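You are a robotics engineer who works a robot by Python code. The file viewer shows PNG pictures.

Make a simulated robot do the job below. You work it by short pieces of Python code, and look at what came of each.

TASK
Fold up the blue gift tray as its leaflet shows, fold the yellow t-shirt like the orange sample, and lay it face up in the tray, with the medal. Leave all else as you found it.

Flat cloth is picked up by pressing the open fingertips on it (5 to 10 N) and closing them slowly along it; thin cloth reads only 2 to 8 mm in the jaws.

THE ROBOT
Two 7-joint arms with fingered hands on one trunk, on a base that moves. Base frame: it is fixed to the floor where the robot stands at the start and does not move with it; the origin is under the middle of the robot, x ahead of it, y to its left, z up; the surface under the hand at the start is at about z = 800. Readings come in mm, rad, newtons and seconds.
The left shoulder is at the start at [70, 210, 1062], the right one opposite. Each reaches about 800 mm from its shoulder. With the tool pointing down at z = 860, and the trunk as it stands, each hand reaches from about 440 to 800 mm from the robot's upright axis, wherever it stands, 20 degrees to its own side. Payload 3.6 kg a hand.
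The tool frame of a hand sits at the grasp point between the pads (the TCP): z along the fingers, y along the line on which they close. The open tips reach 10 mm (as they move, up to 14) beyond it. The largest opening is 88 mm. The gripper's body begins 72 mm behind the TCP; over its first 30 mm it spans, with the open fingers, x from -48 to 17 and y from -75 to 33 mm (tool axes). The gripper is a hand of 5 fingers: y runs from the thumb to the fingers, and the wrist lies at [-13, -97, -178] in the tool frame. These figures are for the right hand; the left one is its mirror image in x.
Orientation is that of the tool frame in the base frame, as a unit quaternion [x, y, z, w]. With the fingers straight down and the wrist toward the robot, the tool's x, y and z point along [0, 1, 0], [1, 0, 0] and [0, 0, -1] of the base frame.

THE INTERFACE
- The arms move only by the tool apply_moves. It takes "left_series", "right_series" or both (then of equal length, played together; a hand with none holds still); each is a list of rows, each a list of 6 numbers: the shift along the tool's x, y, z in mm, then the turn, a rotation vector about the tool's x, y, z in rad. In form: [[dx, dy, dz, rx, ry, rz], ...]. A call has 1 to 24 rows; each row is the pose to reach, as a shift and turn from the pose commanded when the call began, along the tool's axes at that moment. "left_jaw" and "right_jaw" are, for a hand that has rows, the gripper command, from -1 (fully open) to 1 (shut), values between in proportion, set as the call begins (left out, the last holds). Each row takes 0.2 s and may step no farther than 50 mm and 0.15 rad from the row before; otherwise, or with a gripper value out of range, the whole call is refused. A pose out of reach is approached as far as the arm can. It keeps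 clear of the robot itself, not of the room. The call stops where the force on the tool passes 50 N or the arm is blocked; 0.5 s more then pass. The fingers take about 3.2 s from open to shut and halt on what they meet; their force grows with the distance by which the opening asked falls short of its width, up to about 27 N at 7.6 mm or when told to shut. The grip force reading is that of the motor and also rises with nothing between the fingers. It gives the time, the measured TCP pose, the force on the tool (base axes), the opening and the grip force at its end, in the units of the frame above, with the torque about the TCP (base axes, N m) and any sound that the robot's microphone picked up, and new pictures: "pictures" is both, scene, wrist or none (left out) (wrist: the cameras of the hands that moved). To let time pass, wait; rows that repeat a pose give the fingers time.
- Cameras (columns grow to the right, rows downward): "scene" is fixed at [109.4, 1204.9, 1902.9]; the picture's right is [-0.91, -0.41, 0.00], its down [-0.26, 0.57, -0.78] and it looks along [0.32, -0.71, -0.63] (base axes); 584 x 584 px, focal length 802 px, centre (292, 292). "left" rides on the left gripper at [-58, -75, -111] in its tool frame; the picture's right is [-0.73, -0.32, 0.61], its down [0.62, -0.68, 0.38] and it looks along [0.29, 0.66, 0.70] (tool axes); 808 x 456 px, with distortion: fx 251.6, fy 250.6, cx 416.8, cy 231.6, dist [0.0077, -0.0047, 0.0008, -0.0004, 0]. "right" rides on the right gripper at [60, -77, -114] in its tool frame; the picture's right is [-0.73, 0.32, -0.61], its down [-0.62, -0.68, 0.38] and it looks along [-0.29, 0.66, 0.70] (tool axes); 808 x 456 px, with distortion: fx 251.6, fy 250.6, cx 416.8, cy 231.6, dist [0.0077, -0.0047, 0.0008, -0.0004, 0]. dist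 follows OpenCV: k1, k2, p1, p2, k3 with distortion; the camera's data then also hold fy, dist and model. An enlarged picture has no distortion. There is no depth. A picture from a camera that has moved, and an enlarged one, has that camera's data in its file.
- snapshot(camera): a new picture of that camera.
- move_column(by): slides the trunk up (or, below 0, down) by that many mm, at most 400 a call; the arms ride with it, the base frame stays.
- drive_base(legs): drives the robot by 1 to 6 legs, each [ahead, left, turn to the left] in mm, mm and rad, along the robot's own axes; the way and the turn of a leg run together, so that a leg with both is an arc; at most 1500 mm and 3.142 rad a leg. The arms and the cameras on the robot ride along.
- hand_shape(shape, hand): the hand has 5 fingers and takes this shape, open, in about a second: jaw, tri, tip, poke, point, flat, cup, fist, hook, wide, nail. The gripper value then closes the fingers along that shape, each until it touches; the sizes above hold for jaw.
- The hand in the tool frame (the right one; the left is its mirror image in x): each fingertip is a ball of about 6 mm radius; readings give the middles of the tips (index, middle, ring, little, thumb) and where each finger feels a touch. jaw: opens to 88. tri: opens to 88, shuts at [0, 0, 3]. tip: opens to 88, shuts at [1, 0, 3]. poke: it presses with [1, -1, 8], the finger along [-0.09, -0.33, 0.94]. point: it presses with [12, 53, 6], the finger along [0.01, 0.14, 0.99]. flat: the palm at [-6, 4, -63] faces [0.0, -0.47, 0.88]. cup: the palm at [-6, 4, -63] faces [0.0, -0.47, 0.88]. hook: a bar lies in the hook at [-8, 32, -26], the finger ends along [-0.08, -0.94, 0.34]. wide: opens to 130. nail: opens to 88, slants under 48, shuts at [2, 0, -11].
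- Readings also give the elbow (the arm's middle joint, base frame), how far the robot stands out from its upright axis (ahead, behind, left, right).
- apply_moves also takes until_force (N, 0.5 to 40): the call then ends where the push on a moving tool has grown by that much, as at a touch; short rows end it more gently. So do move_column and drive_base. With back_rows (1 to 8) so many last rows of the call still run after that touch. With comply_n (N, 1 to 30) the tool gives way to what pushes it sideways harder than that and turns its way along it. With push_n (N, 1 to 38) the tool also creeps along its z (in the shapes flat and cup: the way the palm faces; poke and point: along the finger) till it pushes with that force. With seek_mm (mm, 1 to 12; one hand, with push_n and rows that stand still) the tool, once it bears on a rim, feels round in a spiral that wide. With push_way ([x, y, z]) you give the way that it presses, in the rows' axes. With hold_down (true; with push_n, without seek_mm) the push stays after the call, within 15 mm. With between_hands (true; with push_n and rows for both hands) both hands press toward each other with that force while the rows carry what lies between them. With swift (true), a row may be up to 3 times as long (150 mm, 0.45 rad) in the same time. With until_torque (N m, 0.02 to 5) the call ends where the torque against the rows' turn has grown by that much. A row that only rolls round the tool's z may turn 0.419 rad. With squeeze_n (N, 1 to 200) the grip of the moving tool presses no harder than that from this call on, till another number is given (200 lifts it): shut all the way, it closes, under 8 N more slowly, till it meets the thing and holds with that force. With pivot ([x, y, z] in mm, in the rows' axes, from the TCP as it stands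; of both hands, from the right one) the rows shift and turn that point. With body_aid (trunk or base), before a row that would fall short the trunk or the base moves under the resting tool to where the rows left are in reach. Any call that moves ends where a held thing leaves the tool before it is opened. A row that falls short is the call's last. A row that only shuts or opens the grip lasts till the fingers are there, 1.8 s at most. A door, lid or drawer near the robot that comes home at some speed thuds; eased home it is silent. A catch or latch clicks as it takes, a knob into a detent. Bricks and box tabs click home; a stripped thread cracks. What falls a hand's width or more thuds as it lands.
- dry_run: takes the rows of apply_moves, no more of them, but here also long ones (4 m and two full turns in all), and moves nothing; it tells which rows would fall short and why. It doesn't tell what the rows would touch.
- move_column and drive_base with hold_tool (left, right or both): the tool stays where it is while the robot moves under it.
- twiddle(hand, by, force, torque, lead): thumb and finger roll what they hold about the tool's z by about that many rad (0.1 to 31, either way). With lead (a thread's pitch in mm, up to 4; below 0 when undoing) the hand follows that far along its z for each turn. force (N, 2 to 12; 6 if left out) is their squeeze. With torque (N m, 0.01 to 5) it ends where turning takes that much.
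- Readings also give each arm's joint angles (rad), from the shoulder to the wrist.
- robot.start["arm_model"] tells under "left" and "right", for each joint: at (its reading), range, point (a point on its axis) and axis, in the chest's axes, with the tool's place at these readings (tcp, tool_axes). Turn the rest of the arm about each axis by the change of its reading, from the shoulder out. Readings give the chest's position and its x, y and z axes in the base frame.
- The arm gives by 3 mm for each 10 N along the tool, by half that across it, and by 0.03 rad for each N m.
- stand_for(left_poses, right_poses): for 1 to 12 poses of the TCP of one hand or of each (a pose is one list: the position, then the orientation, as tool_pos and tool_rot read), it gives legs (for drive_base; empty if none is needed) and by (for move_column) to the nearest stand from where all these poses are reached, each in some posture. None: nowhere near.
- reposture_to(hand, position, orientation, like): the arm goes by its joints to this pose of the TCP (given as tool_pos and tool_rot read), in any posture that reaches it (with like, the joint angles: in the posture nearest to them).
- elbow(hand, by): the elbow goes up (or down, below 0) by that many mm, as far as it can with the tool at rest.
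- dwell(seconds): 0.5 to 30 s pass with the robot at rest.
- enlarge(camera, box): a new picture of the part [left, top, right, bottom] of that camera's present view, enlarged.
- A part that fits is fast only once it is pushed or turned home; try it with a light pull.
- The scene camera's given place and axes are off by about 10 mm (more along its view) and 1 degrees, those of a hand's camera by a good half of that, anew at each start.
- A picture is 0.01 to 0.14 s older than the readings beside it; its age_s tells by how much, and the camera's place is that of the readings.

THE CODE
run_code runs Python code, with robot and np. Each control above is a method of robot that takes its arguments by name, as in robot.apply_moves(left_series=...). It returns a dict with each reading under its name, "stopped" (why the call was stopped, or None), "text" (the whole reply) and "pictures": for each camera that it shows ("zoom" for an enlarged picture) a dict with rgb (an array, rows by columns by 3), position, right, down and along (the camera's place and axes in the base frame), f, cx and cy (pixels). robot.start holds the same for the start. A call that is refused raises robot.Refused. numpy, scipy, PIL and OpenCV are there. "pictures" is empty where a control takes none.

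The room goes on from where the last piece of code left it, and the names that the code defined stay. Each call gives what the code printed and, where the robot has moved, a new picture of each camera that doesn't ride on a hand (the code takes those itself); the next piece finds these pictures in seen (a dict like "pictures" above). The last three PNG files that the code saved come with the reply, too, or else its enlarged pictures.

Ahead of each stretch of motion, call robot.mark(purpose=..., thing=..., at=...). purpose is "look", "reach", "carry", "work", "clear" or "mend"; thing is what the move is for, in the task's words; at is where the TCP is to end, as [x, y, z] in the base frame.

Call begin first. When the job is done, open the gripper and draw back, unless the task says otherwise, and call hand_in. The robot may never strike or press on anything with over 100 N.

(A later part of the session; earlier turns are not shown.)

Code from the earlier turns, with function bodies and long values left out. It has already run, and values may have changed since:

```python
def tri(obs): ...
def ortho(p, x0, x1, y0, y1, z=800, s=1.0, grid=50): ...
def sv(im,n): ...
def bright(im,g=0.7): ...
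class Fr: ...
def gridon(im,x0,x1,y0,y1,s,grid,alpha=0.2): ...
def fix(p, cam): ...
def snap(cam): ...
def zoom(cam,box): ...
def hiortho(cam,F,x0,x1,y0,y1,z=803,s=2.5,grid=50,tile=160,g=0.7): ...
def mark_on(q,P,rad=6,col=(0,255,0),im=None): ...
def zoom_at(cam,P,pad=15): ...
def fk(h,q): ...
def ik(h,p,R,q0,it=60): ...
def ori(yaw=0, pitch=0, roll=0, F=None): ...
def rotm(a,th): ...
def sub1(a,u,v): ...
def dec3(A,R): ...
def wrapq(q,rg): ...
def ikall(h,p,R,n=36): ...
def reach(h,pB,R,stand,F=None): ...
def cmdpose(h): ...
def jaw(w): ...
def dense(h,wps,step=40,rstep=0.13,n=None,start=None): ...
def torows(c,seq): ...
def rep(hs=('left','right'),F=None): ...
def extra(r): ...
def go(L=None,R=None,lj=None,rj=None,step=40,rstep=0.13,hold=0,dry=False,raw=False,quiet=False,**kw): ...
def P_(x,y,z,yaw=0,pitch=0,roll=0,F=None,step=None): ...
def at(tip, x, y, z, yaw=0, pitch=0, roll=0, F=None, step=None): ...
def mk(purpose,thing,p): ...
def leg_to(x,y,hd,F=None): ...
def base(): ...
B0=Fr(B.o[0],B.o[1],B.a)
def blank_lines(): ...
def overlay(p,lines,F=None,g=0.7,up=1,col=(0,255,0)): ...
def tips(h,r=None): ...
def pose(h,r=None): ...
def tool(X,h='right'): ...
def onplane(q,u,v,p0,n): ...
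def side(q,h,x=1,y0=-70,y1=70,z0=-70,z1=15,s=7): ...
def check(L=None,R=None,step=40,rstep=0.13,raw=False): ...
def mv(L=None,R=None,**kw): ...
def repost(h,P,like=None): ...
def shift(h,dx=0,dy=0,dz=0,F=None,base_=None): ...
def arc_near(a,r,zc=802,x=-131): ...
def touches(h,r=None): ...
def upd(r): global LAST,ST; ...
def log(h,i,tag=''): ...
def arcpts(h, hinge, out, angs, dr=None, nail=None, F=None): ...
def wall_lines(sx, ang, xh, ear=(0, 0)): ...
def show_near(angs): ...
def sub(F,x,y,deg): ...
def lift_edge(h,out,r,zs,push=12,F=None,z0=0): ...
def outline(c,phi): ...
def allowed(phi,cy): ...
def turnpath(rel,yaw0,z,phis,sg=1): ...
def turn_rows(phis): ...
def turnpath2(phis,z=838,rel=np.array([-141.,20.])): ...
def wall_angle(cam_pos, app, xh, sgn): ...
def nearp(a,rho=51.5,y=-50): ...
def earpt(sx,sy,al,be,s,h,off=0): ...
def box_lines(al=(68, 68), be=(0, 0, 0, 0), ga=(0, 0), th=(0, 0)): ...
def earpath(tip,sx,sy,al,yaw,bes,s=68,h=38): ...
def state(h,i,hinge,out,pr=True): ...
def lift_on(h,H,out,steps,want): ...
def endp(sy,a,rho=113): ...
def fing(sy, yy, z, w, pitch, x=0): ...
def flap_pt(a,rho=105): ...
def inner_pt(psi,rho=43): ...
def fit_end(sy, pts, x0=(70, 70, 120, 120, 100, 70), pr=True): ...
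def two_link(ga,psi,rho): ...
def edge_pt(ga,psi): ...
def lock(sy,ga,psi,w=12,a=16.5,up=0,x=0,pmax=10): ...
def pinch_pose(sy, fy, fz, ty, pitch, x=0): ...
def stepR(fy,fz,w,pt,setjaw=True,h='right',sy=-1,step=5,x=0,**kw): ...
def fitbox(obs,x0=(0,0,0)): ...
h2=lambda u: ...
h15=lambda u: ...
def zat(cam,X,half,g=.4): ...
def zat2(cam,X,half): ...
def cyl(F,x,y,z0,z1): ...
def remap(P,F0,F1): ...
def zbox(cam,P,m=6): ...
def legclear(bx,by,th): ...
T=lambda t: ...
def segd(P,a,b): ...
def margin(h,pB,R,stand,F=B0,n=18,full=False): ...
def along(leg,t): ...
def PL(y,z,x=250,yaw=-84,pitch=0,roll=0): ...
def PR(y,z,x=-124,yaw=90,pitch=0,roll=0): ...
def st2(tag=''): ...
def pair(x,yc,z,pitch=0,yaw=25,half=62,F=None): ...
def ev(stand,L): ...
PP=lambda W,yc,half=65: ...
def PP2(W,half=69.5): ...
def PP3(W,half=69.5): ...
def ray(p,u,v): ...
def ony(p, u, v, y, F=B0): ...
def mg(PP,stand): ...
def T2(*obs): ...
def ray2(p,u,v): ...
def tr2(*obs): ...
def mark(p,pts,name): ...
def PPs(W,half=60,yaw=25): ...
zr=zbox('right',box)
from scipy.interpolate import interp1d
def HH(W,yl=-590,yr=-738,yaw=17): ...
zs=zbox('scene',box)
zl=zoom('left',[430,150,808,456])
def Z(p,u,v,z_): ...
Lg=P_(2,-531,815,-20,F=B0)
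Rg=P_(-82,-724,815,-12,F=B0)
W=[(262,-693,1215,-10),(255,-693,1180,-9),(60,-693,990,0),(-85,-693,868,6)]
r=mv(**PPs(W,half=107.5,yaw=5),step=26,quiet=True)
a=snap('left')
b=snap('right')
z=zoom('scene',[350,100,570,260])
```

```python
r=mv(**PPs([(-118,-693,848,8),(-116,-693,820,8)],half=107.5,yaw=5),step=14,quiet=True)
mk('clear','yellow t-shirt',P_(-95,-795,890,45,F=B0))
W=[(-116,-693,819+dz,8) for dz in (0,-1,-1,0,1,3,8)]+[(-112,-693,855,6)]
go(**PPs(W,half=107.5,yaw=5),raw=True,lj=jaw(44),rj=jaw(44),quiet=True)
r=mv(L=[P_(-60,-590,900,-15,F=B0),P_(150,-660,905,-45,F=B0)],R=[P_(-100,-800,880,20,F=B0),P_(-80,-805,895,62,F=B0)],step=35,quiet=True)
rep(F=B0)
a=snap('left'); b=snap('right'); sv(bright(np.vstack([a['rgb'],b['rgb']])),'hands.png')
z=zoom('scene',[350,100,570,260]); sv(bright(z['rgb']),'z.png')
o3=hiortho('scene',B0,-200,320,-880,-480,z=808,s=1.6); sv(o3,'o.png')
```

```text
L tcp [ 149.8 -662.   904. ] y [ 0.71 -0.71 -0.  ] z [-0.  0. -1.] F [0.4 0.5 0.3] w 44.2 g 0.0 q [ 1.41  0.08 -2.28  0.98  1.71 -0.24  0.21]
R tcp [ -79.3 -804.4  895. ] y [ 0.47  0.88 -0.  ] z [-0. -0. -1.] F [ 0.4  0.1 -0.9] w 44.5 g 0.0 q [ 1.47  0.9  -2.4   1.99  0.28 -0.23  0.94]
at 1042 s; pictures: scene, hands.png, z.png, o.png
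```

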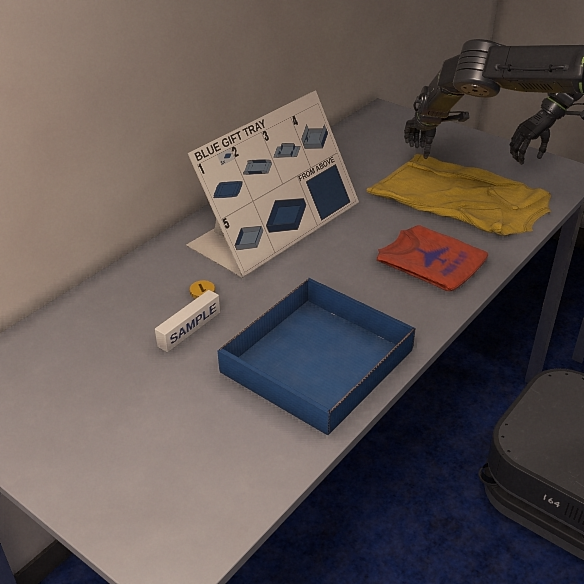

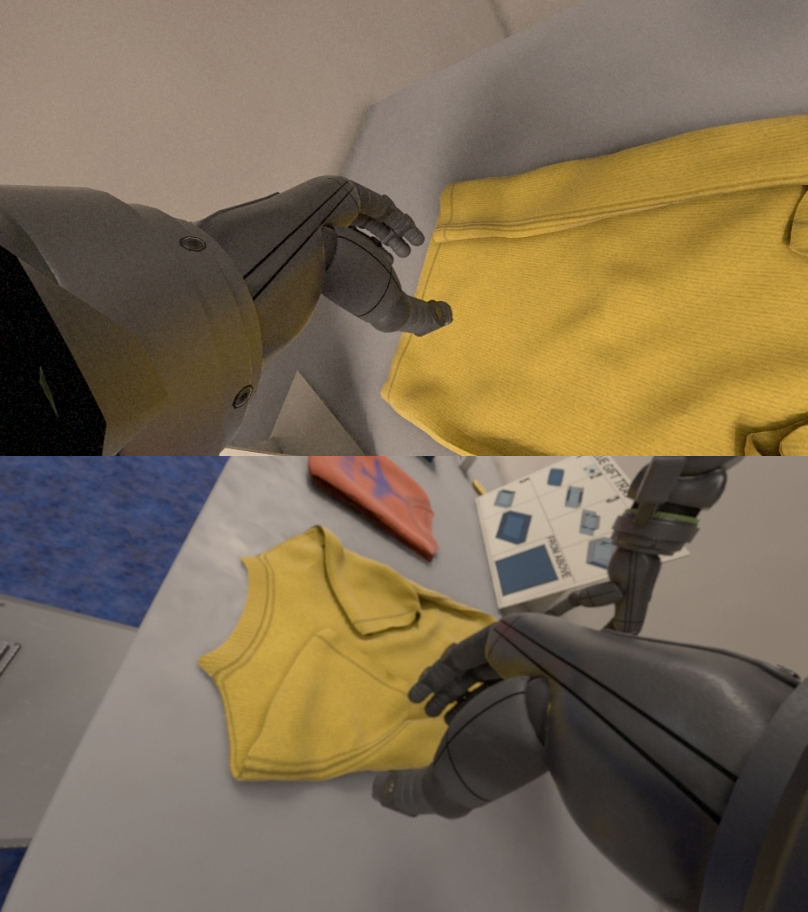

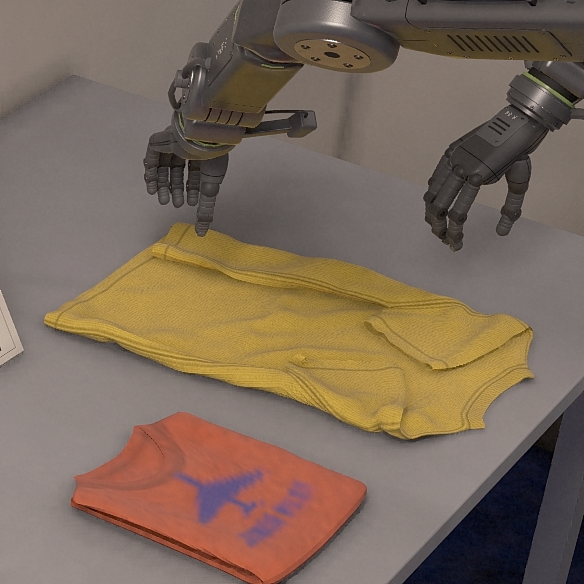

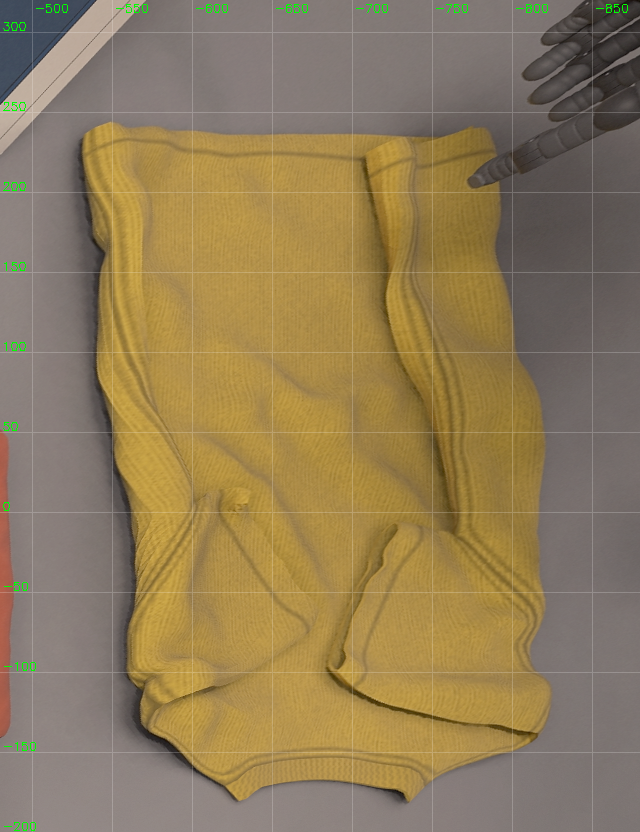

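```python
poses=[(222,-722,822,-100,-695,822),(245,-540,1135,-70,-540,1210),(245,-860,880,-70,-860,950),(245,-785,825,-70,-712,828),(245,-615,812,-60,-550,812),(245,-750,825,-60,-825,830)]
for st in ([-389,-616,-37,1330],[-389,-616,-37,1260],[-410,-610,-37,1300],[-400,-590,-37,1300],[-400,-610,-30,1300]):
    print(st,round(legclear(*st[:3])),[[float(v) for v in mg((PL(yl,zl_,x=xl),PR(yr,zr_,x=xr)),st)] for (xl,yl,zl_,xr,yr,zr_) in poses])
print(mg((pose('left'),pose('right')),[-400,-610,-37,1330]))
```

```text
[-389, -616, -37, 1330] 92 [[0.6, 0.53], [0.37, 0.13], [0.16, 0.51], [0.21, 0.49], [0.53, 0.07], [0.38, 0.55]]
[-389, -616, -37, 1260] 92 [[0.85, 0.52], [0.33, 0.15], [0.54, 0.47], [0.61, 0.5], [0.74, 0.15], [0.69, 0.56]]
[-410, -610, -37, 1300] 112 [[0.59, 0.51], [0.34, 0.12], [-1.0, 0.45], [0.13, 0.46], [0.53, 0.06], [0.34, 0.51]]
[-400, -590, -37, 1300] 116 [[0.61, 0.53], [0.35, 0.2], [-1.0, 0.43], [0.16, 0.5], [0.58, 0.14], [0.37, 0.49]]
[-400, -610, -30, 1300] 83 [[0.49, 0.57], [0.36, 0.27], [-1.0, 0.53], [-1.0, 0.6], [0.46, 0.22], [0.1, 0.61]]
[np.float64(0.68), np.float64(0.65)]
at 1042 s; pictures: none, as the robot has not moved
```

```python
mk('reach','yellow t-shirt',PR(-700,822,x=-100))
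r=robot.drive_base(legs=[leg_to(-390,-606,-37,B0)],hold_tool='both'); upd(r)
print(r['stopped'],B0.l(np.array(r['robot x, y, heading'][:2]+[0])),np.degrees(r['robot x, y, heading'][2]-B0.a),r['chest position'])
r=mv(L=[PL(-722,895,x=215)],R=[PR(-700,895,x=-100)],step=30,quiet=True)
rep(F=B0)
boxH=[B0.w([x,y,z_]) for x in (150,250) for y in (-690,-800) for z_ in (800,835)]
boxS=[B0.w([x,y,z_]) for x in (-150,0) for y in (-660,-820) for z_ in (800,835)]
zl=zbox('left',boxH); zr=zbox('right',boxS); zs=zbox('scene',boxH); zs2=zbox('scene',boxS)
sv(bright(zl['rgb']),'zl.png'); sv(bright(zr['rgb']),'zr.png'); sv(bright(np.hstack([zs['rgb'],zs2['rgb']])),'zs.png')
```

```text
None [-453.8575894  -638.87234806    0.        ] -3.245483807433505 [-32.7, -429.0, 1331.8]
Traceback (most recent call last):
  File "code220", line 4, in <module>
    r=mv(L=[PL(-722,895,x=215)],R=[PR(-700,895,x=-100)],step=30,quiet=True)
  File "code15", line 14, in mv
    if not ok: raise RuntimeError('dry run: '+t)
               ^^^^^^^^^^^^^^^^^^^^^^^^^^^^^^^^^
RuntimeError: dry run: left hand would fall short: row 4, 5, 6 (row 4: the arm is stretched; short by 16.0 mm and 0.105 rad; no clear posture reaches the last pose from here; it does with the base 100.0 mm ahead and 0.0 to the left and the trunk moved by -150.0; with body_aid the robot looks for a place from which the rows are in reach)
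at 1044 s; pictures: scene
```

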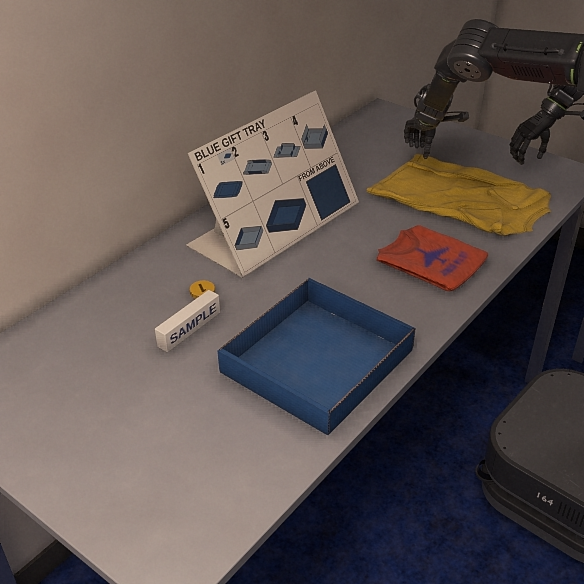

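```python
print(r['text'][:900]); rep(F=B0)
print(robot.start['arm_model']['right'].keys() if isinstance(robot.start['arm_model']['right'],dict) else '')
am=robot.start['arm_model']['right']
js=am['joints'] if 'joints' in am else am
print([j['range'] for j in js] if isinstance(js,list) else js)
```

```text
time_s: 1043.7
left_tool_pos: [540.1, -602.8, 904.1]
left_tool_rot: [0.966, 0.26, 0.0, -0.002]
left_ft_force: [0.9, 0.6, 0.0]
left_moment: [-0.06, 0.13, -0.05]
left_grip_width: 44.2
left_grip_force: 0.2
left_shape: jaw
left_fingertips: [[-4.8, 28.4, 3.7], [9.3, 27.9, 3.0], [22.7, 28.9, 0.2], [36.1, 30.3, -10.0], [0.4, -29.2, 2.1]]
left_joint angles: [1.51, 0.08, -2.501, 1.082, 1.604, -0.108, 0.525]
left_elbow: [387.0, -335.0, 1290.0]
right_tool_pos: [281.6, -682.3, 894.9]
right_tool_rot: [0.364, 0.931, -0.001, -0.003]
right_ft_force: [0.7, -0.4, -0.5]
right_moment: [0.08, 0.08, 0.06]
right_grip_width: 44.5
right_grip_force: 0.1
right_shape: jaw
right_fingertips: [[4.3, 27.9, 4.3], [-9.0, 27.5, 2.8], [-22.6, 28.3, 0.0], [-36.0, 30.3, -10.1], [-0.6, -28.2, 3.2]]
right_joint angles: [1.484, 0.833, -2.419, 1.962, 0.3, -0.209, 0.927]
right_elbow: [106.0, -919.0, 1291.0]
trunk travel left (dow
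L tcp [ 149.9 -660.6  904.1] y [ 0.71 -0.71 -0.  ] z [-0.  0. -1.] F [0.7 0.8 0. ] w 44.2 g 0.2 q [ 1.51  0.08 -2.5   1.08  1.6  -0.11  0.52]
R tcp [ -79.7 -803.5  894.9] y [ 0.47  0.88 -0.  ] z [-0.01 -0.   -1.  ] F [ 0.8 -0.2 -0.5] w 44.5 g 0.1 q [ 1.48  0.83 -2.42  1.96  0.3  -0.21  0.93]
dict_keys(['at', 'range', 'point', 'axis', 'slides', 'tcp', 'tool_axes'])
{'at': [1.87675, 0.69534, -1.8572, 1.84499, -1.98863, 1.17792, -1.86523], 'range': [[-1.15192, 2.96706], [-0.40143, 2.56563], [-2.56563, 2.56563], [0.03491, 2.51327], [-2.86234, 2.86234], [-1.41372, 1.41372], [-3.00197, 3.00197]], 'point': [[67.0, -142.7, 0.3], [67.0, -210.7, 0.3], [134.4, -269.6, 21.7], [311.0, -385.8, 69.4], [378.6, -315.7, 62.0], [467.3, -140.9, 33.9], [500.5, -141.0, -10.0]], 'axis': [[0.0, -1.0, -0.0004], [0.3039, 0.0003, -0.9527], [0.7316, -0.6407, 0.2332], [-0.1191, 0.2166, 0.969], [0.4481, 0.8826, -0.1422], [-0.7614, 0.2934, -0.578], [0.6043, -0.0015, -0.7968]], 'slides': [False, False, False, False, False, False, False], 'tcp': [564.8, -128.5, -143.7], 'tool_axes': [[0.0036, 1.0, 0.0009], [1.0, -0.0036, 0.0031], [0.0031, 0.0009, -1.0]]}
at 1044 s; pictures: none, as the robot has not moved
```

```python
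print(r['text'][-420:])
r=robot.elbow(hand='left',by=-140); upd(r); print(r['stopped'],r['left_joint angles'],r['left_elbow'])
r=robot.move_column(by=-75,hold_tool='both'); upd(r); print(r['stopped'],r['chest position'])
rep(F=B0); print(r['left_elbow'],r['right_elbow'])
```

```text
0, 30.3, -10.1], [-0.6, -28.2, 3.2]]
right_joint angles: [1.484, 0.833, -2.419, 1.962, 0.3, -0.209, 0.927]
right_elbow: [106.0, -919.0, 1291.0]
trunk travel left (down, up): [-868.0, 72.0]
robot x, y, heading: [-38.1, -427.5, -0.315]
stands out: [660.0, 270.0, 290.0, 500.0]
chest position: [-32.7, -429.0, 1331.8]
chest axes: [[0.9511, -0.3088, -0.0034], [0.3088, 0.9511, 0.001], [0.0029, -0.002, 1.0]]
cut short: leg 1
None [0.902, 0.269, -1.223, 1.093, 0.906, -0.75, 0.051] [344.0, -271.0, 1152.0]
None [-33.3, -428.4, 1259.5]
L tcp [ 147.6 -660.   905.4] y [ 0.71 -0.71 -0.  ] z [ 0.  0. -1.] F [0.3 1.1 0.5] w 44.2 g 0.1 q [ 0.98  0.34 -1.19  1.3   0.9  -0.92  0.15]
R tcp [ -79.7 -803.4  895.9] y [ 0.47  0.88 -0.  ] z [-0. -0. -1.] F [ 0.2 -0.3 -1. ] w 44.5 g 0.0 q [ 1.79  0.86 -2.55  2.15  0.56 -0.23  0.79]
[360.0, -252.0, 1103.0] [98.0, -925.0, 1282.0]
at 1047 s; pictures: scene
```

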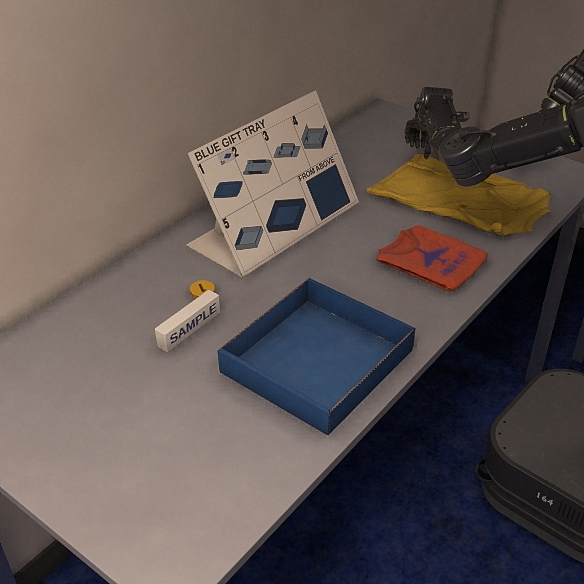

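```python
r=robot.elbow(hand='right',by=-130); upd(r); print(r['stopped'],r['right_joint angles'],r['right_elbow'])
r=robot.drive_base(legs=[leg_to(-390,-606,-37,B0)],hold_tool='both'); upd(r)
print(r['stopped'],B0.l(np.array(r['robot x, y, heading'][:2]+[0])),np.degrees(r['robot x, y, heading'][2]-B0.a),r['chest position'],r['text'][-60:])
r=mv(L=[PL(-722,885,x=215)],R=[PR(-700,885,x=-100)],step=30,quiet=True)
rep(F=B0)
boxH=[B0.w([x,y,z_]) for x in (150,250) for y in (-690,-800) for z_ in (800,835)]
boxS=[B0.w([x,y,z_]) for x in (-150,0) for y in (-660,-820) for z_ in (800,835)]
zl=zbox('left',boxH); zr=zbox('right',boxS); zs=zbox('scene',boxH); zs2=zbox('scene',boxS)
sv(bright(zl['rgb']),'zl.png'); sv(bright(zr['rgb']),'zr.png'); sv(bright(np.hstack([zs['rgb'],zs2['rgb']])),'zs.png')
```

```text
None [0.85, 1.11, -1.403, 2.154, 1.098, -0.707, -0.093] [3.0, -936.0, 1153.0]
None [-388.19478877 -602.79885899    0.        ] -36.70621904307358 [35.3, -412.3, 1256.7] , -0.0022], [0.7822, 0.623, -0.0008], [0.002, -0.0013, 1.0]]
L tcp [ 215.7 -724.2  884.8] y [ 0.11 -0.99  0.  ] z [-0. -0. -1.] F [ 1.   0.4 -0.2] w 44.2 g 0.0 q [ 0.83  0.93 -1.08  1.44  1.49 -0.8  -0.54]
R tcp [-100.4 -701.6  885.1] y [ 0.  1. -0.] z [ 0. -0. -1.] F [ 0.8 -0.5 -0.7] w 44.5 g 0.1 q [ 0.98  0.28 -1.58  1.81  1.42 -1.05 -0.79]
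at 1057 s; pictures: scene, zl.png, zr.png, zs.png
```

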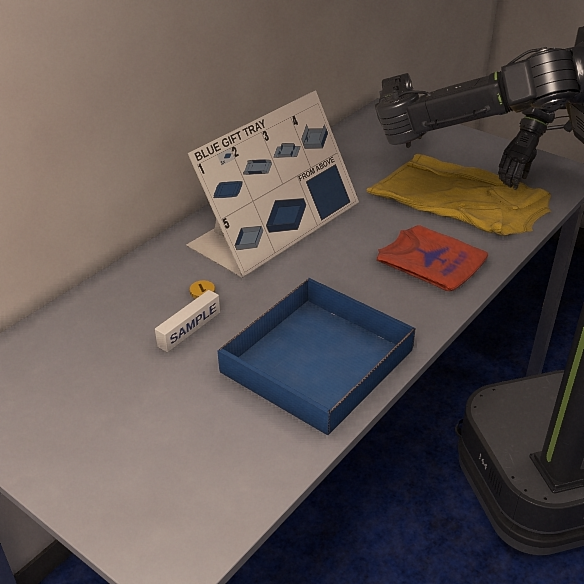

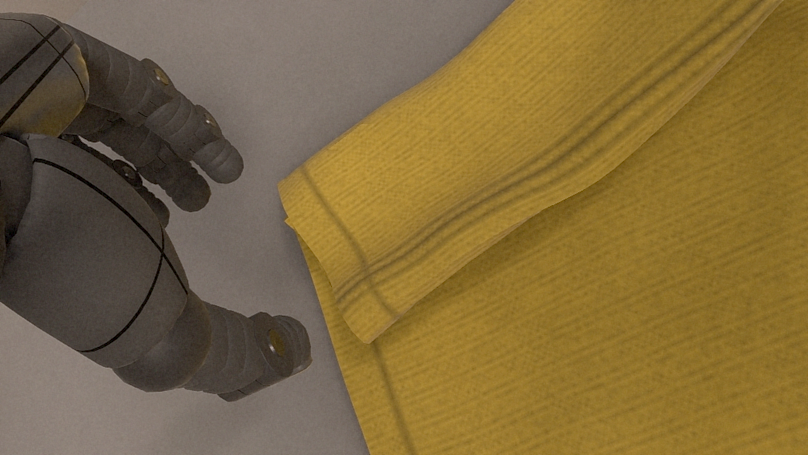

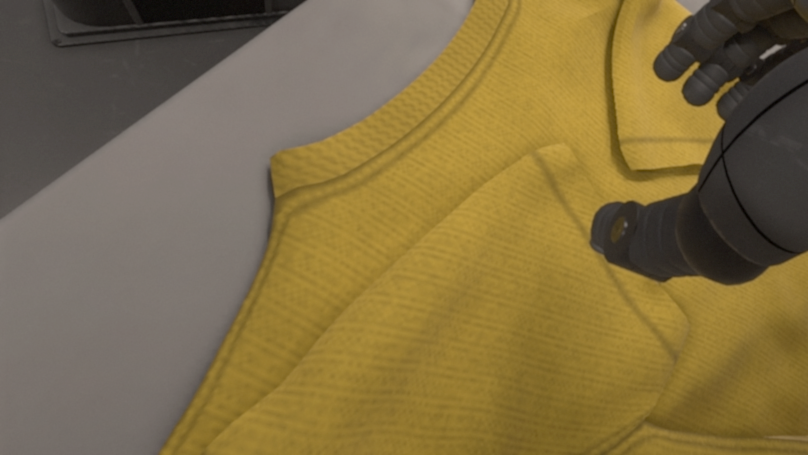

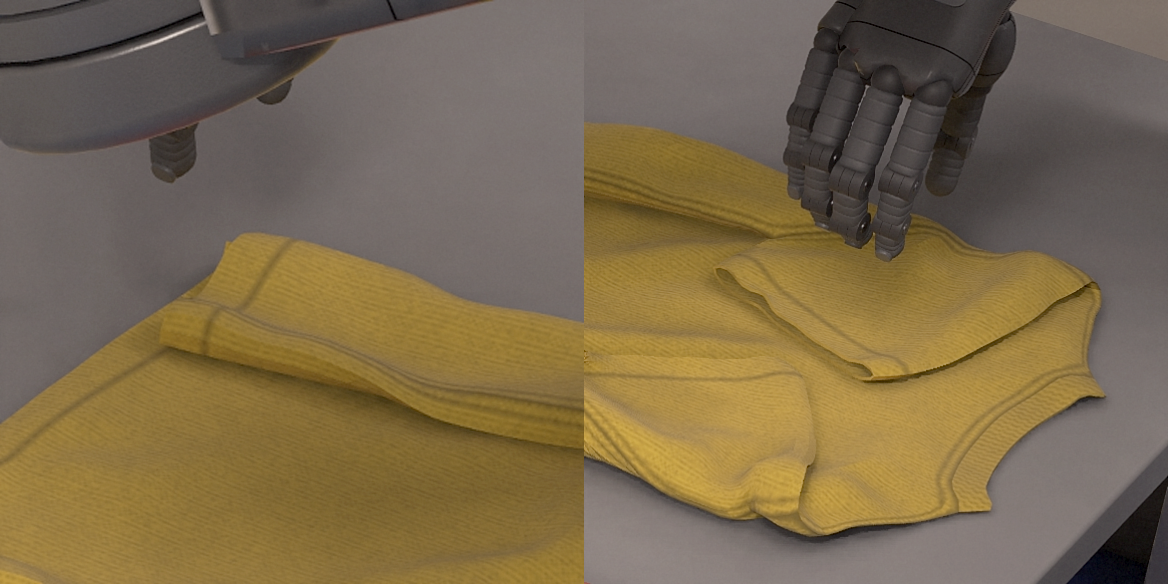

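```python
print('flap edge',tr2((zl,366,343),(zs,160,340)),'seam end',tr2((zl,338,302),(zs,187,300)),'cross',tr2((zl,366,275),(zs,219,308)),'stitch edge',tr2((zl,392,316),(zs,209,325)),'nose',tr2((zl,280,183),(zs,238,237)))
print('sleeve top',tr2((zr,563,145),(zs2,278,378)),'stitch',tr2((zr,534,153),(zs2,324,372)),'low',tr2((zr,688,325),(zs2,136,270)),'armpit',tr2((zr,645,425),(zs2,192,238)))
print('collarR',tr2((zr,272,155),(zs2,521,395)))
sc=np.array([(324,373),(360,363),(400,345),(440,325),(470,303),(500,286)],float)
fs=interp1d(np.linspace(0,1,len(sc)),sc,axis=0); dn=fs(np.linspace(0,1,200))
for u,v in [(500,173),(440,222),(380,276),(320,337),(280,385),(215,440)]:
    print((u,v),min((tr2((zr,u,v),(zs2,*q)) for q in dn),key=lambda r:r[1][0]))
```

```text
flap edge (array([ 223., -711.,  807.]), [2.3, 2.3]) seam end (array([ 224., -726.,  814.]), [1.8, 1.8]) cross (array([ 212., -729.,  814.]), [3.6, 3.6]) stitch edge (array([ 207., -711.,  818.]), [2.1, 2.1]) nose (array([ 237., -787.,  805.]), [6.7, 6.7])
sleeve top (array([ -99., -684.,  808.]), [2.9, 2.9]) stitch (array([-112., -697.,  811.]), [0.6, 0.6]) low (array([ -11., -721.,  811.]), [0.2, 0.2]) armpit (array([ -18., -760.,  811.]), [0.5, 0.5])
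collarR (array([-180., -742.,  805.]), [1.0, 1.0])
(500, 173) (array([-119., -711.,  812.]), [0.0, 0.0])
(440, 222) (array([-127., -736.,  812.]), [0.1, 0.1])
(380, 276) (array([-133., -757.,  812.]), [0.1, 0.1])
(320, 337) (array([-136., -776.,  814.]), [0.0, 0.0])
(280, 385) (array([-137., -787.,  812.]), [0.0, 0.0])
(215, 440) (array([-141., -800.,  814.]), [0.1, 0.1])
at 1057 s; pictures: none, as the robot has not moved
```

```python
mk('reach','yellow t-shirt',PR(-585,812,x=-118))
r=mv(L=[PL(-560,865,x=212)],R=[PR(-590,865,x=-118)],step=35,quiet=True)
rep(F=B0)
a=snap('left'); b=snap('right'); sv(bright(np.vstack([a['rgb'],b['rgb']])),'hands.png')
o1=hiortho('right',B0,-200,0,-720,-520,z=810,s=3); o2=hiortho('left',B0,80,280,-680,-480,z=810,s=3)
sv(np.hstack([np.array(o1),np.array(o2)]),'o.png')
```

```text
L tcp [ 212.2 -559.7  865.5] y [ 0.11 -0.99  0.  ] z [ 0.01 -0.   -1.  ] F [ 0.5 -0.4  0.4] w 44.2 g 0.1 q [ 0.5   1.3  -0.95  1.54  1.91 -0.67 -0.99]
R tcp [-118.4 -589.3  864.4] y [ 0.  1. -0.] z [ 0. -0. -1.] F [ 0.3 -0.8 -0.4] w 44.5 g 0.0 q [ 0.88  0.02 -1.68  1.74  1.18 -1.01 -0.55]
at 1059 s; pictures: scene, hands.png, o.png
```

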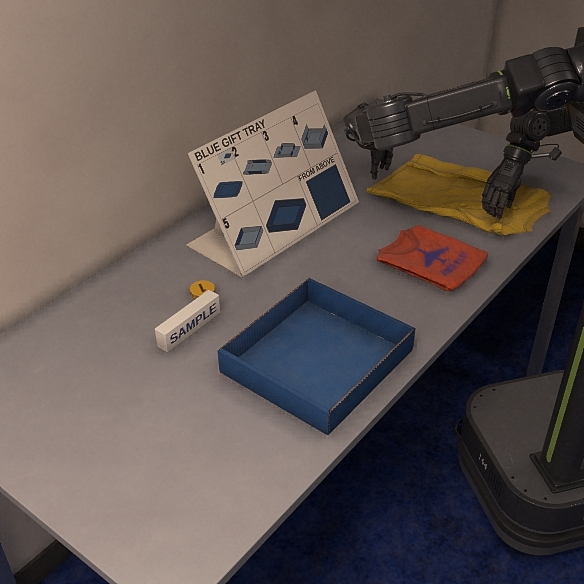

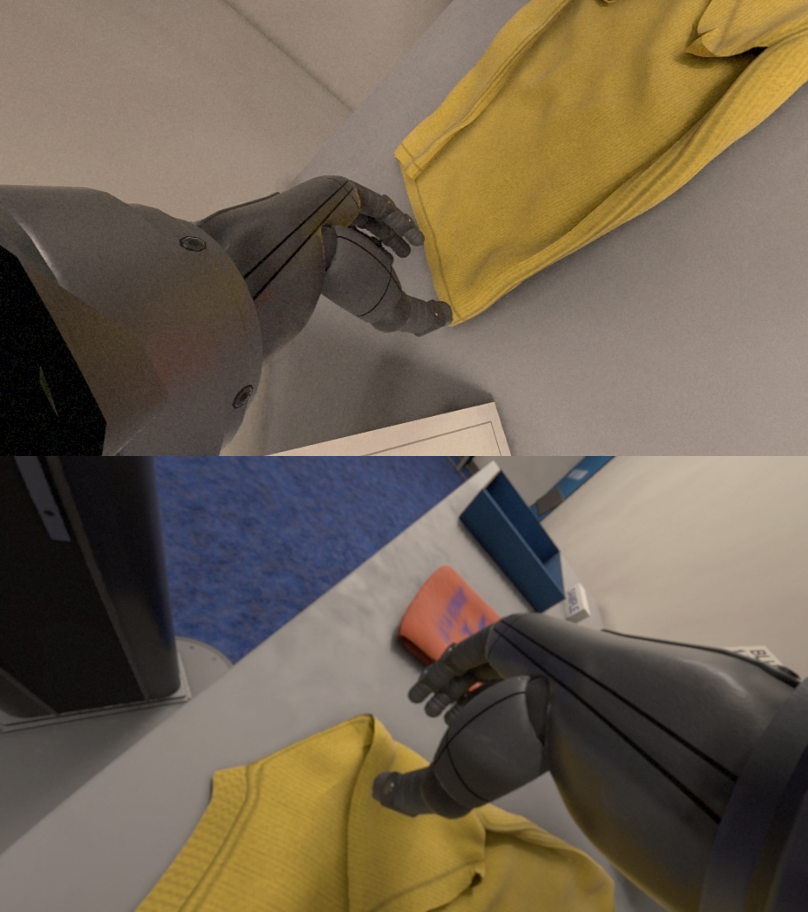

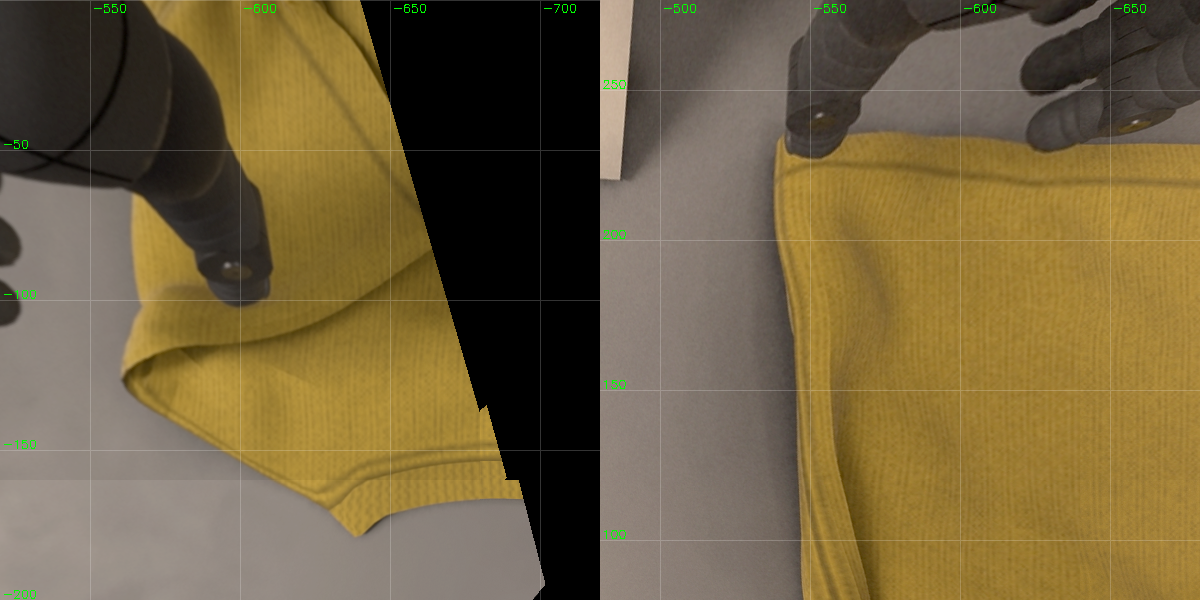

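```python
r=mv(L=[PL(-549,815,x=212)],R=[PR(-574,815,x=-105)],step=25,quiet=True)
go(L=[pose('left')]*5,R=[pose('right')]*5,raw=True,push_n=7,quiet=True)
go(L=[pose('left')]*9,R=[pose('right')]*9,raw=True,push_n=7,lj=1,rj=1,quiet=True)
rep(F=B0)
a=snap('left'); b=snap('right'); sv(bright(np.vstack([a['rgb'],b['rgb']])),'h0.png')
print(check(L=[PL(-620,930,x=215),PL(-915,1197,x=236)],R=[PR(-635,905,x=-100),PR(-915,1166,x=-82)],step=45))
```

```text
L tcp [ 212.2 -548.9  811.1] y [ 0.1  -0.99  0.  ] z [ 0. -0. -1.] F [1.  0.7 6.6] w 0.0 g 26.8 q [ 0.45  1.2  -0.98  1.38  2.01 -0.64 -1.2 ]
R tcp [-105.4 -574.3  812.6] y [0. 1. 0.] z [-0.  0. -1.] F [-0.2 -1.1  4.2] w 0.0 g 27.1 q [ 0.77 -0.05 -1.68  1.52  1.18 -0.96 -0.71]
(True, 'every row is in reach')
at 1064 s; pictures: scene, h0.png
```

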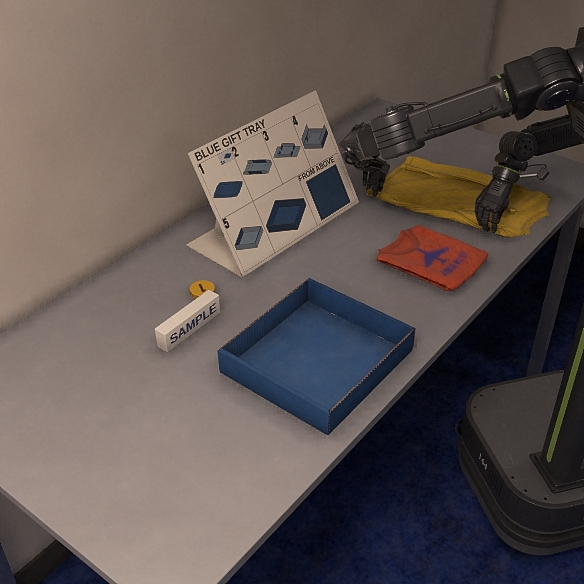

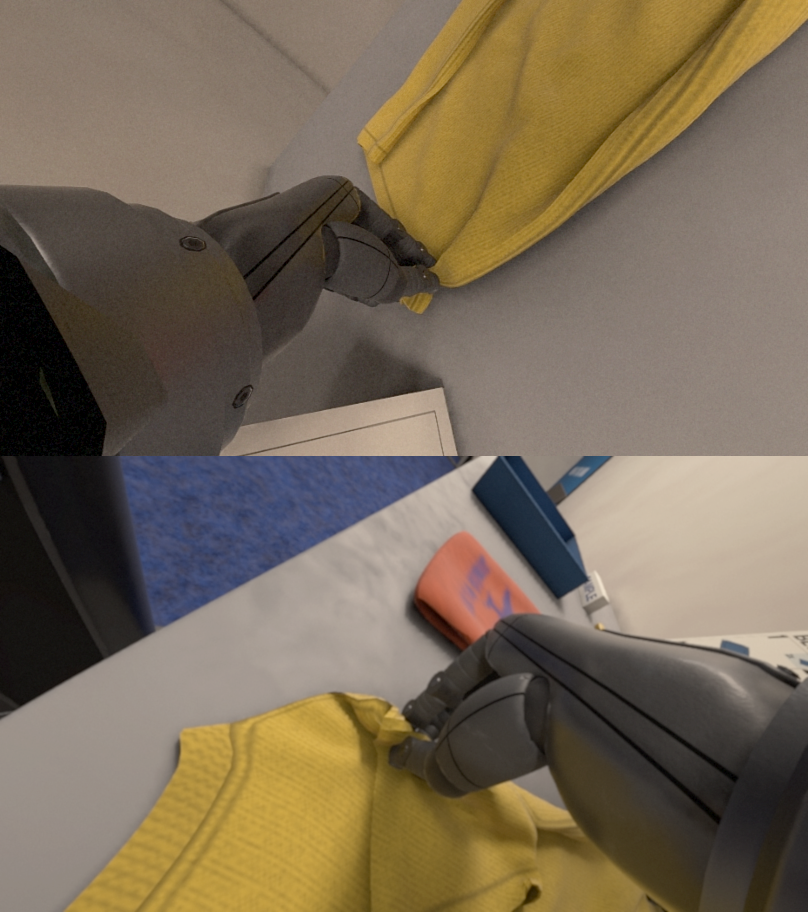

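```python
mk('work','yellow t-shirt',PR(-915,1166,x=-82))
r=mv(L=[PL(-620,930,x=215),PL(-760,1075,x=226),PL(-915,1197,x=236)],R=[PR(-635,905,x=-101),PR(-760,1045,x=-91),PR(-915,1166,x=-82)],step=28,quiet=True)
rep(F=B0)
a=snap('left'); b=snap('right'); sv(bright(np.vstack([a['rgb'],b['rgb']])),'hands.png')
z=zoom('scene',[380,0,584,204]); sv(bright(z['rgb']),'z.png')
```

```text
L tcp [ 237.7 -917.2 1195.1] y [ 0.11 -0.99 -0.01] z [-0.01  0.   -1.  ] F [-0.   0.4 -0.4] w 0.0 g 27.4 q [ 1.65  0.36 -1.23  0.81  1.61 -1.3  -0.39]
R tcp [ -82.2 -916.9 1164.7] y [0. 1. 0.] z [-0.  0. -1.] F [ 0.8 -0.4 -1.1] w 0.0 g 27.0 q [ 1.86  0.65 -1.69  1.69  2.41 -1.36 -1.24]
at 1071 s; pictures: scene, hands.png, z.png
```

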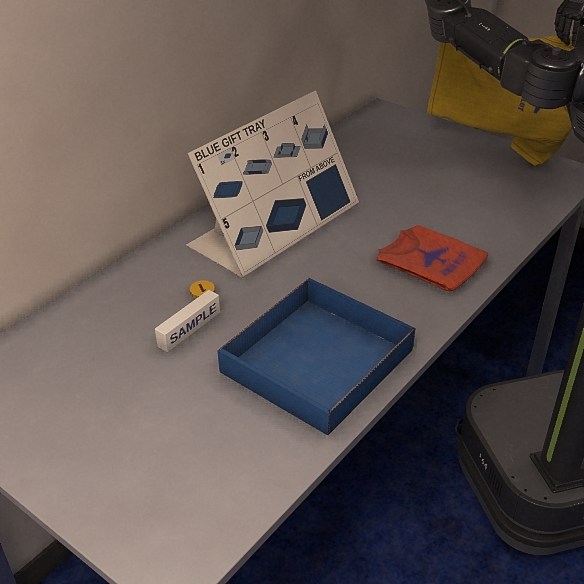

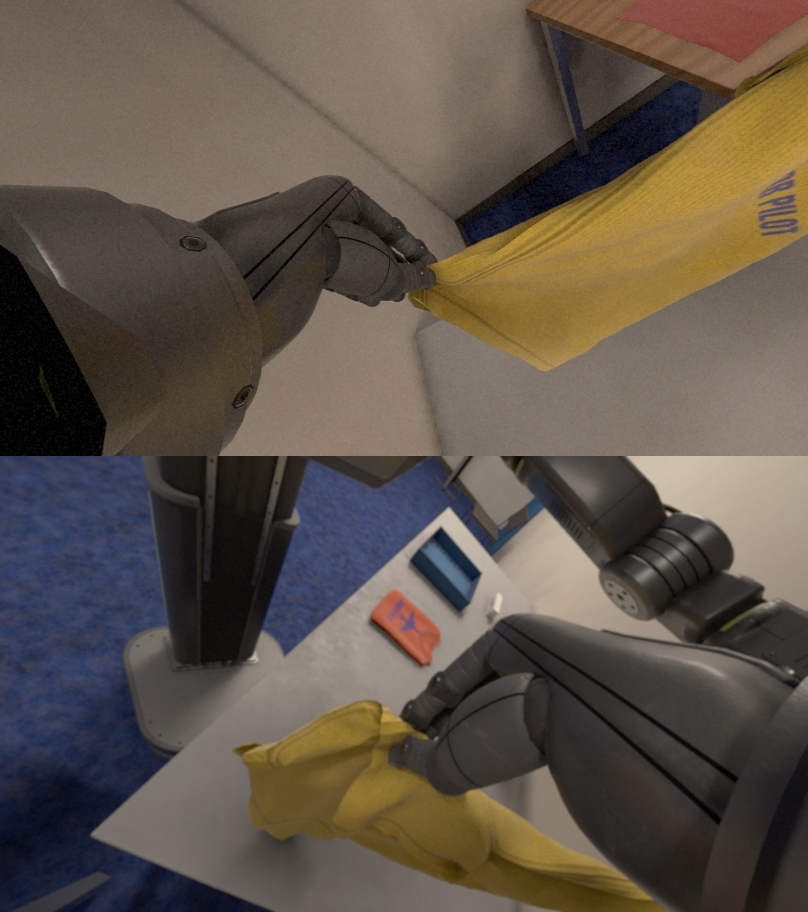

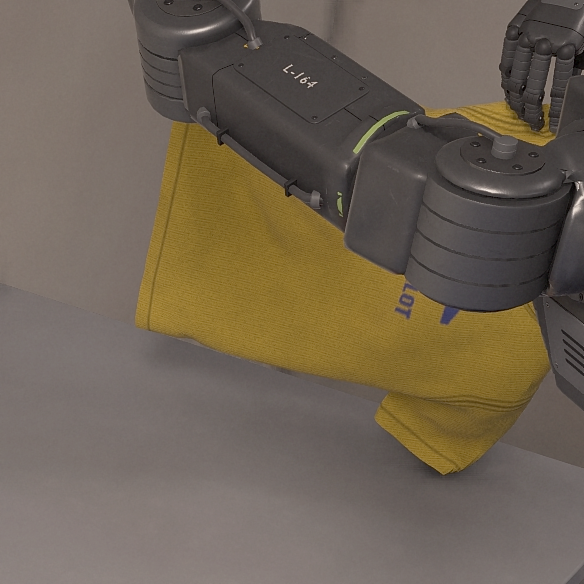

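```python
mk('work','yellow t-shirt',PR(-633,826,x=-82))
r=mv(L=[PL(-700,988,x=237),PL(-708,928,x=237)],R=[PR(-700,957,x=-82),PR(-710,897,x=-82)],step=24,quiet=True)
rep(F=B0)
z=zoom('scene',[350,70,570,260]); sv(bright(z['rgb']),'z0.png')
r=mv(L=[PL(-668,880,x=237),PL(-634,832,x=237)],R=[PR(-668,858,x=-82),PR(-634,830,x=-82)],step=16,quiet=True)
rep(F=B0)
a=snap('left'); b=snap('right'); sv(bright(np.vstack([a['rgb'],b['rgb']])),'hands.png')
o3=hiortho('scene',B0,-200,320,-950,-500,z=808,s=1.6); sv(o3,'o.png')
```

```text
L tcp [ 238.1 -707.7  927.7] y [ 0.1  -0.99 -0.  ] z [-0.  0. -1.] F [1.5 0.7 0.4] w 0.0 g 26.7 q [ 1.02  1.02 -1.24  1.44  1.65 -0.82 -0.58]
R tcp [ -82.  -709.3  896.4] y [ 0.    1.   -0.01] z [ 0.   -0.01 -1.  ] F [ 0.7 -0.4 -0.8] w 0.0 g 26.9 q [ 1.48  0.14 -2.06  1.76  1.93 -0.6  -0.92]
L tcp [ 237.6 -634.5  831.6] y [ 0.1  -0.99  0.  ] z [ 0.  0. -1.] F [ 0.8 -0.3  0.1] w 0.0 g 27.0 q [ 0.77  1.05 -1.2   1.3   1.85 -0.67 -0.95]
R tcp [ -82.3 -633.7  830.1] y [-0.  1.  0.] z [ 0.  0. -1.] F [ 0.8 -0.3 -0.3] w 0.0 g 27.3 q [ 1.21 -0.03 -2.02  1.56  1.65 -0.61 -0.77]
at 1081 s; pictures: scene, z0.png, hands.png, o.png
```

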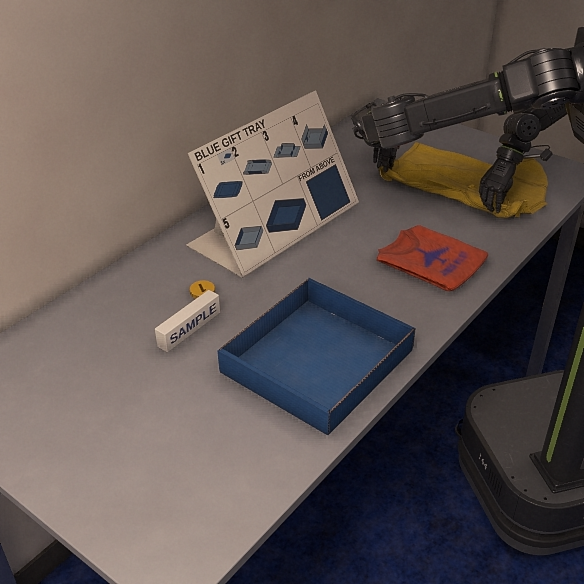

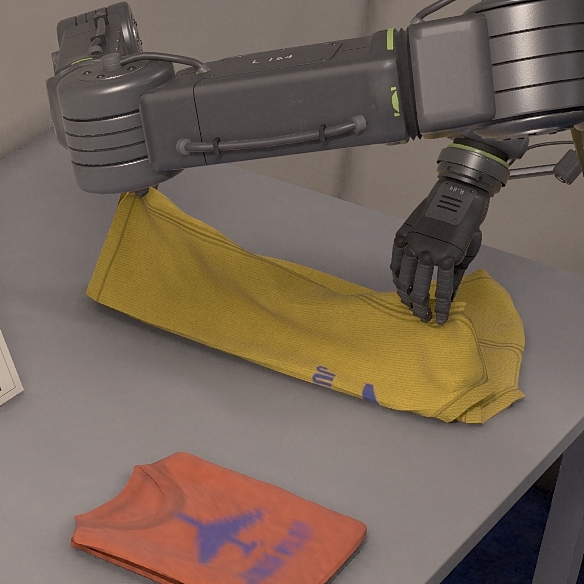

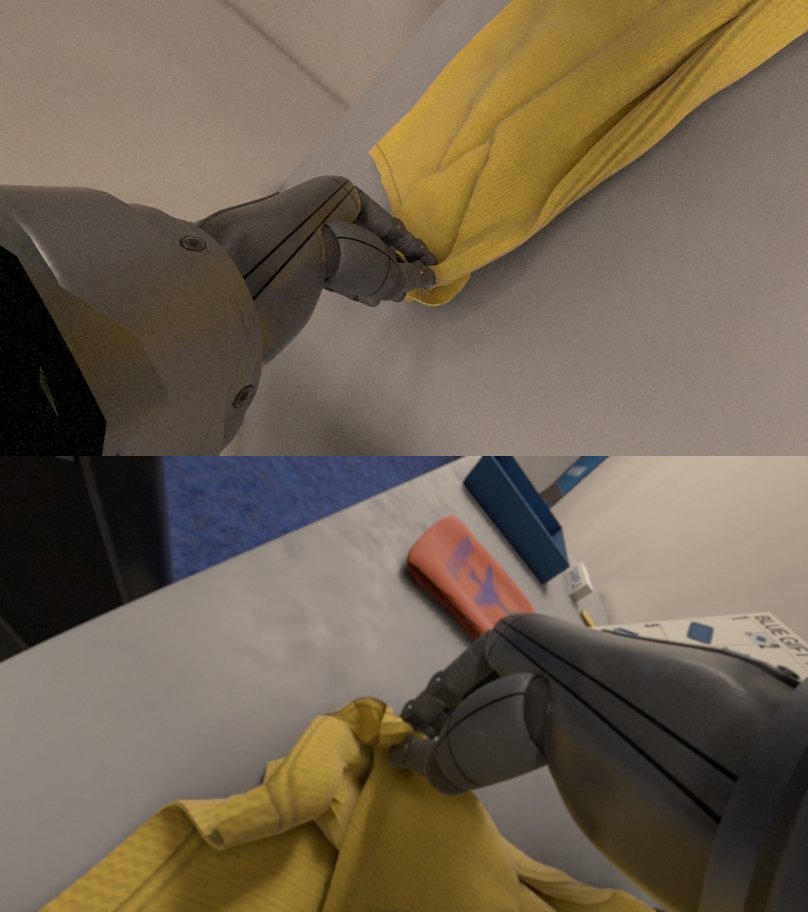

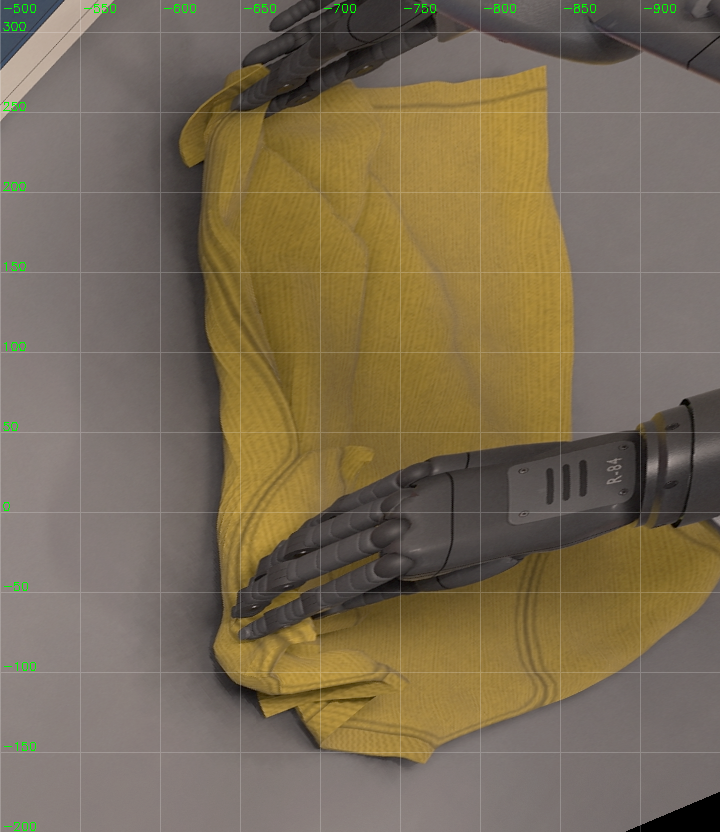

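```python
mk('mend','yellow t-shirt',PR(-650,828,x=-82))
r=mv(L=[PL(-700,945,x=238),PL(-745,1012,x=238),PL(-680,962,x=238)],R=[PR(-700,915,x=-84),PR(-750,982,x=-85),PR(-682,930,x=-85)],step=22,quiet=True)
rep(F=B0)
a=snap('left'); b=snap('right'); sv(bright(np.vstack([a['rgb'],b['rgb']])),'hands.png')
z=zoom('scene',[350,70,570,260]); sv(bright(z['rgb']),'z0.png')
o1=hiortho('right',B0,-200,300,-950,-600,z=804,s=1.6); o2=hiortho('left',B0,-200,300,-950,-600,z=804,s=1.6)
sv(np.hstack([np.array(o1),np.array(o2)]),'o.png')
```

```text
L tcp [ 237.7 -678.9  962.4] y [ 0.1  -0.99  0.01] z [ 0.01 -0.01 -1.  ] F [ 0.7 -0.1 -0.3] w 0.0 g 26.7 q [ 1.07  1.13 -1.25  1.54  1.71 -0.85 -0.59]
R tcp [ -84.7 -682.4  929.6] y [-0.  1. -0.] z [-0. -0. -1.] F [ 0.1 -0.8 -0.5] w 0.0 g 27.1 q [ 1.42  0.15 -1.9   1.82  1.76 -0.73 -0.73]
at 1085 s; pictures: scene, hands.png, z0.png, o.png
```

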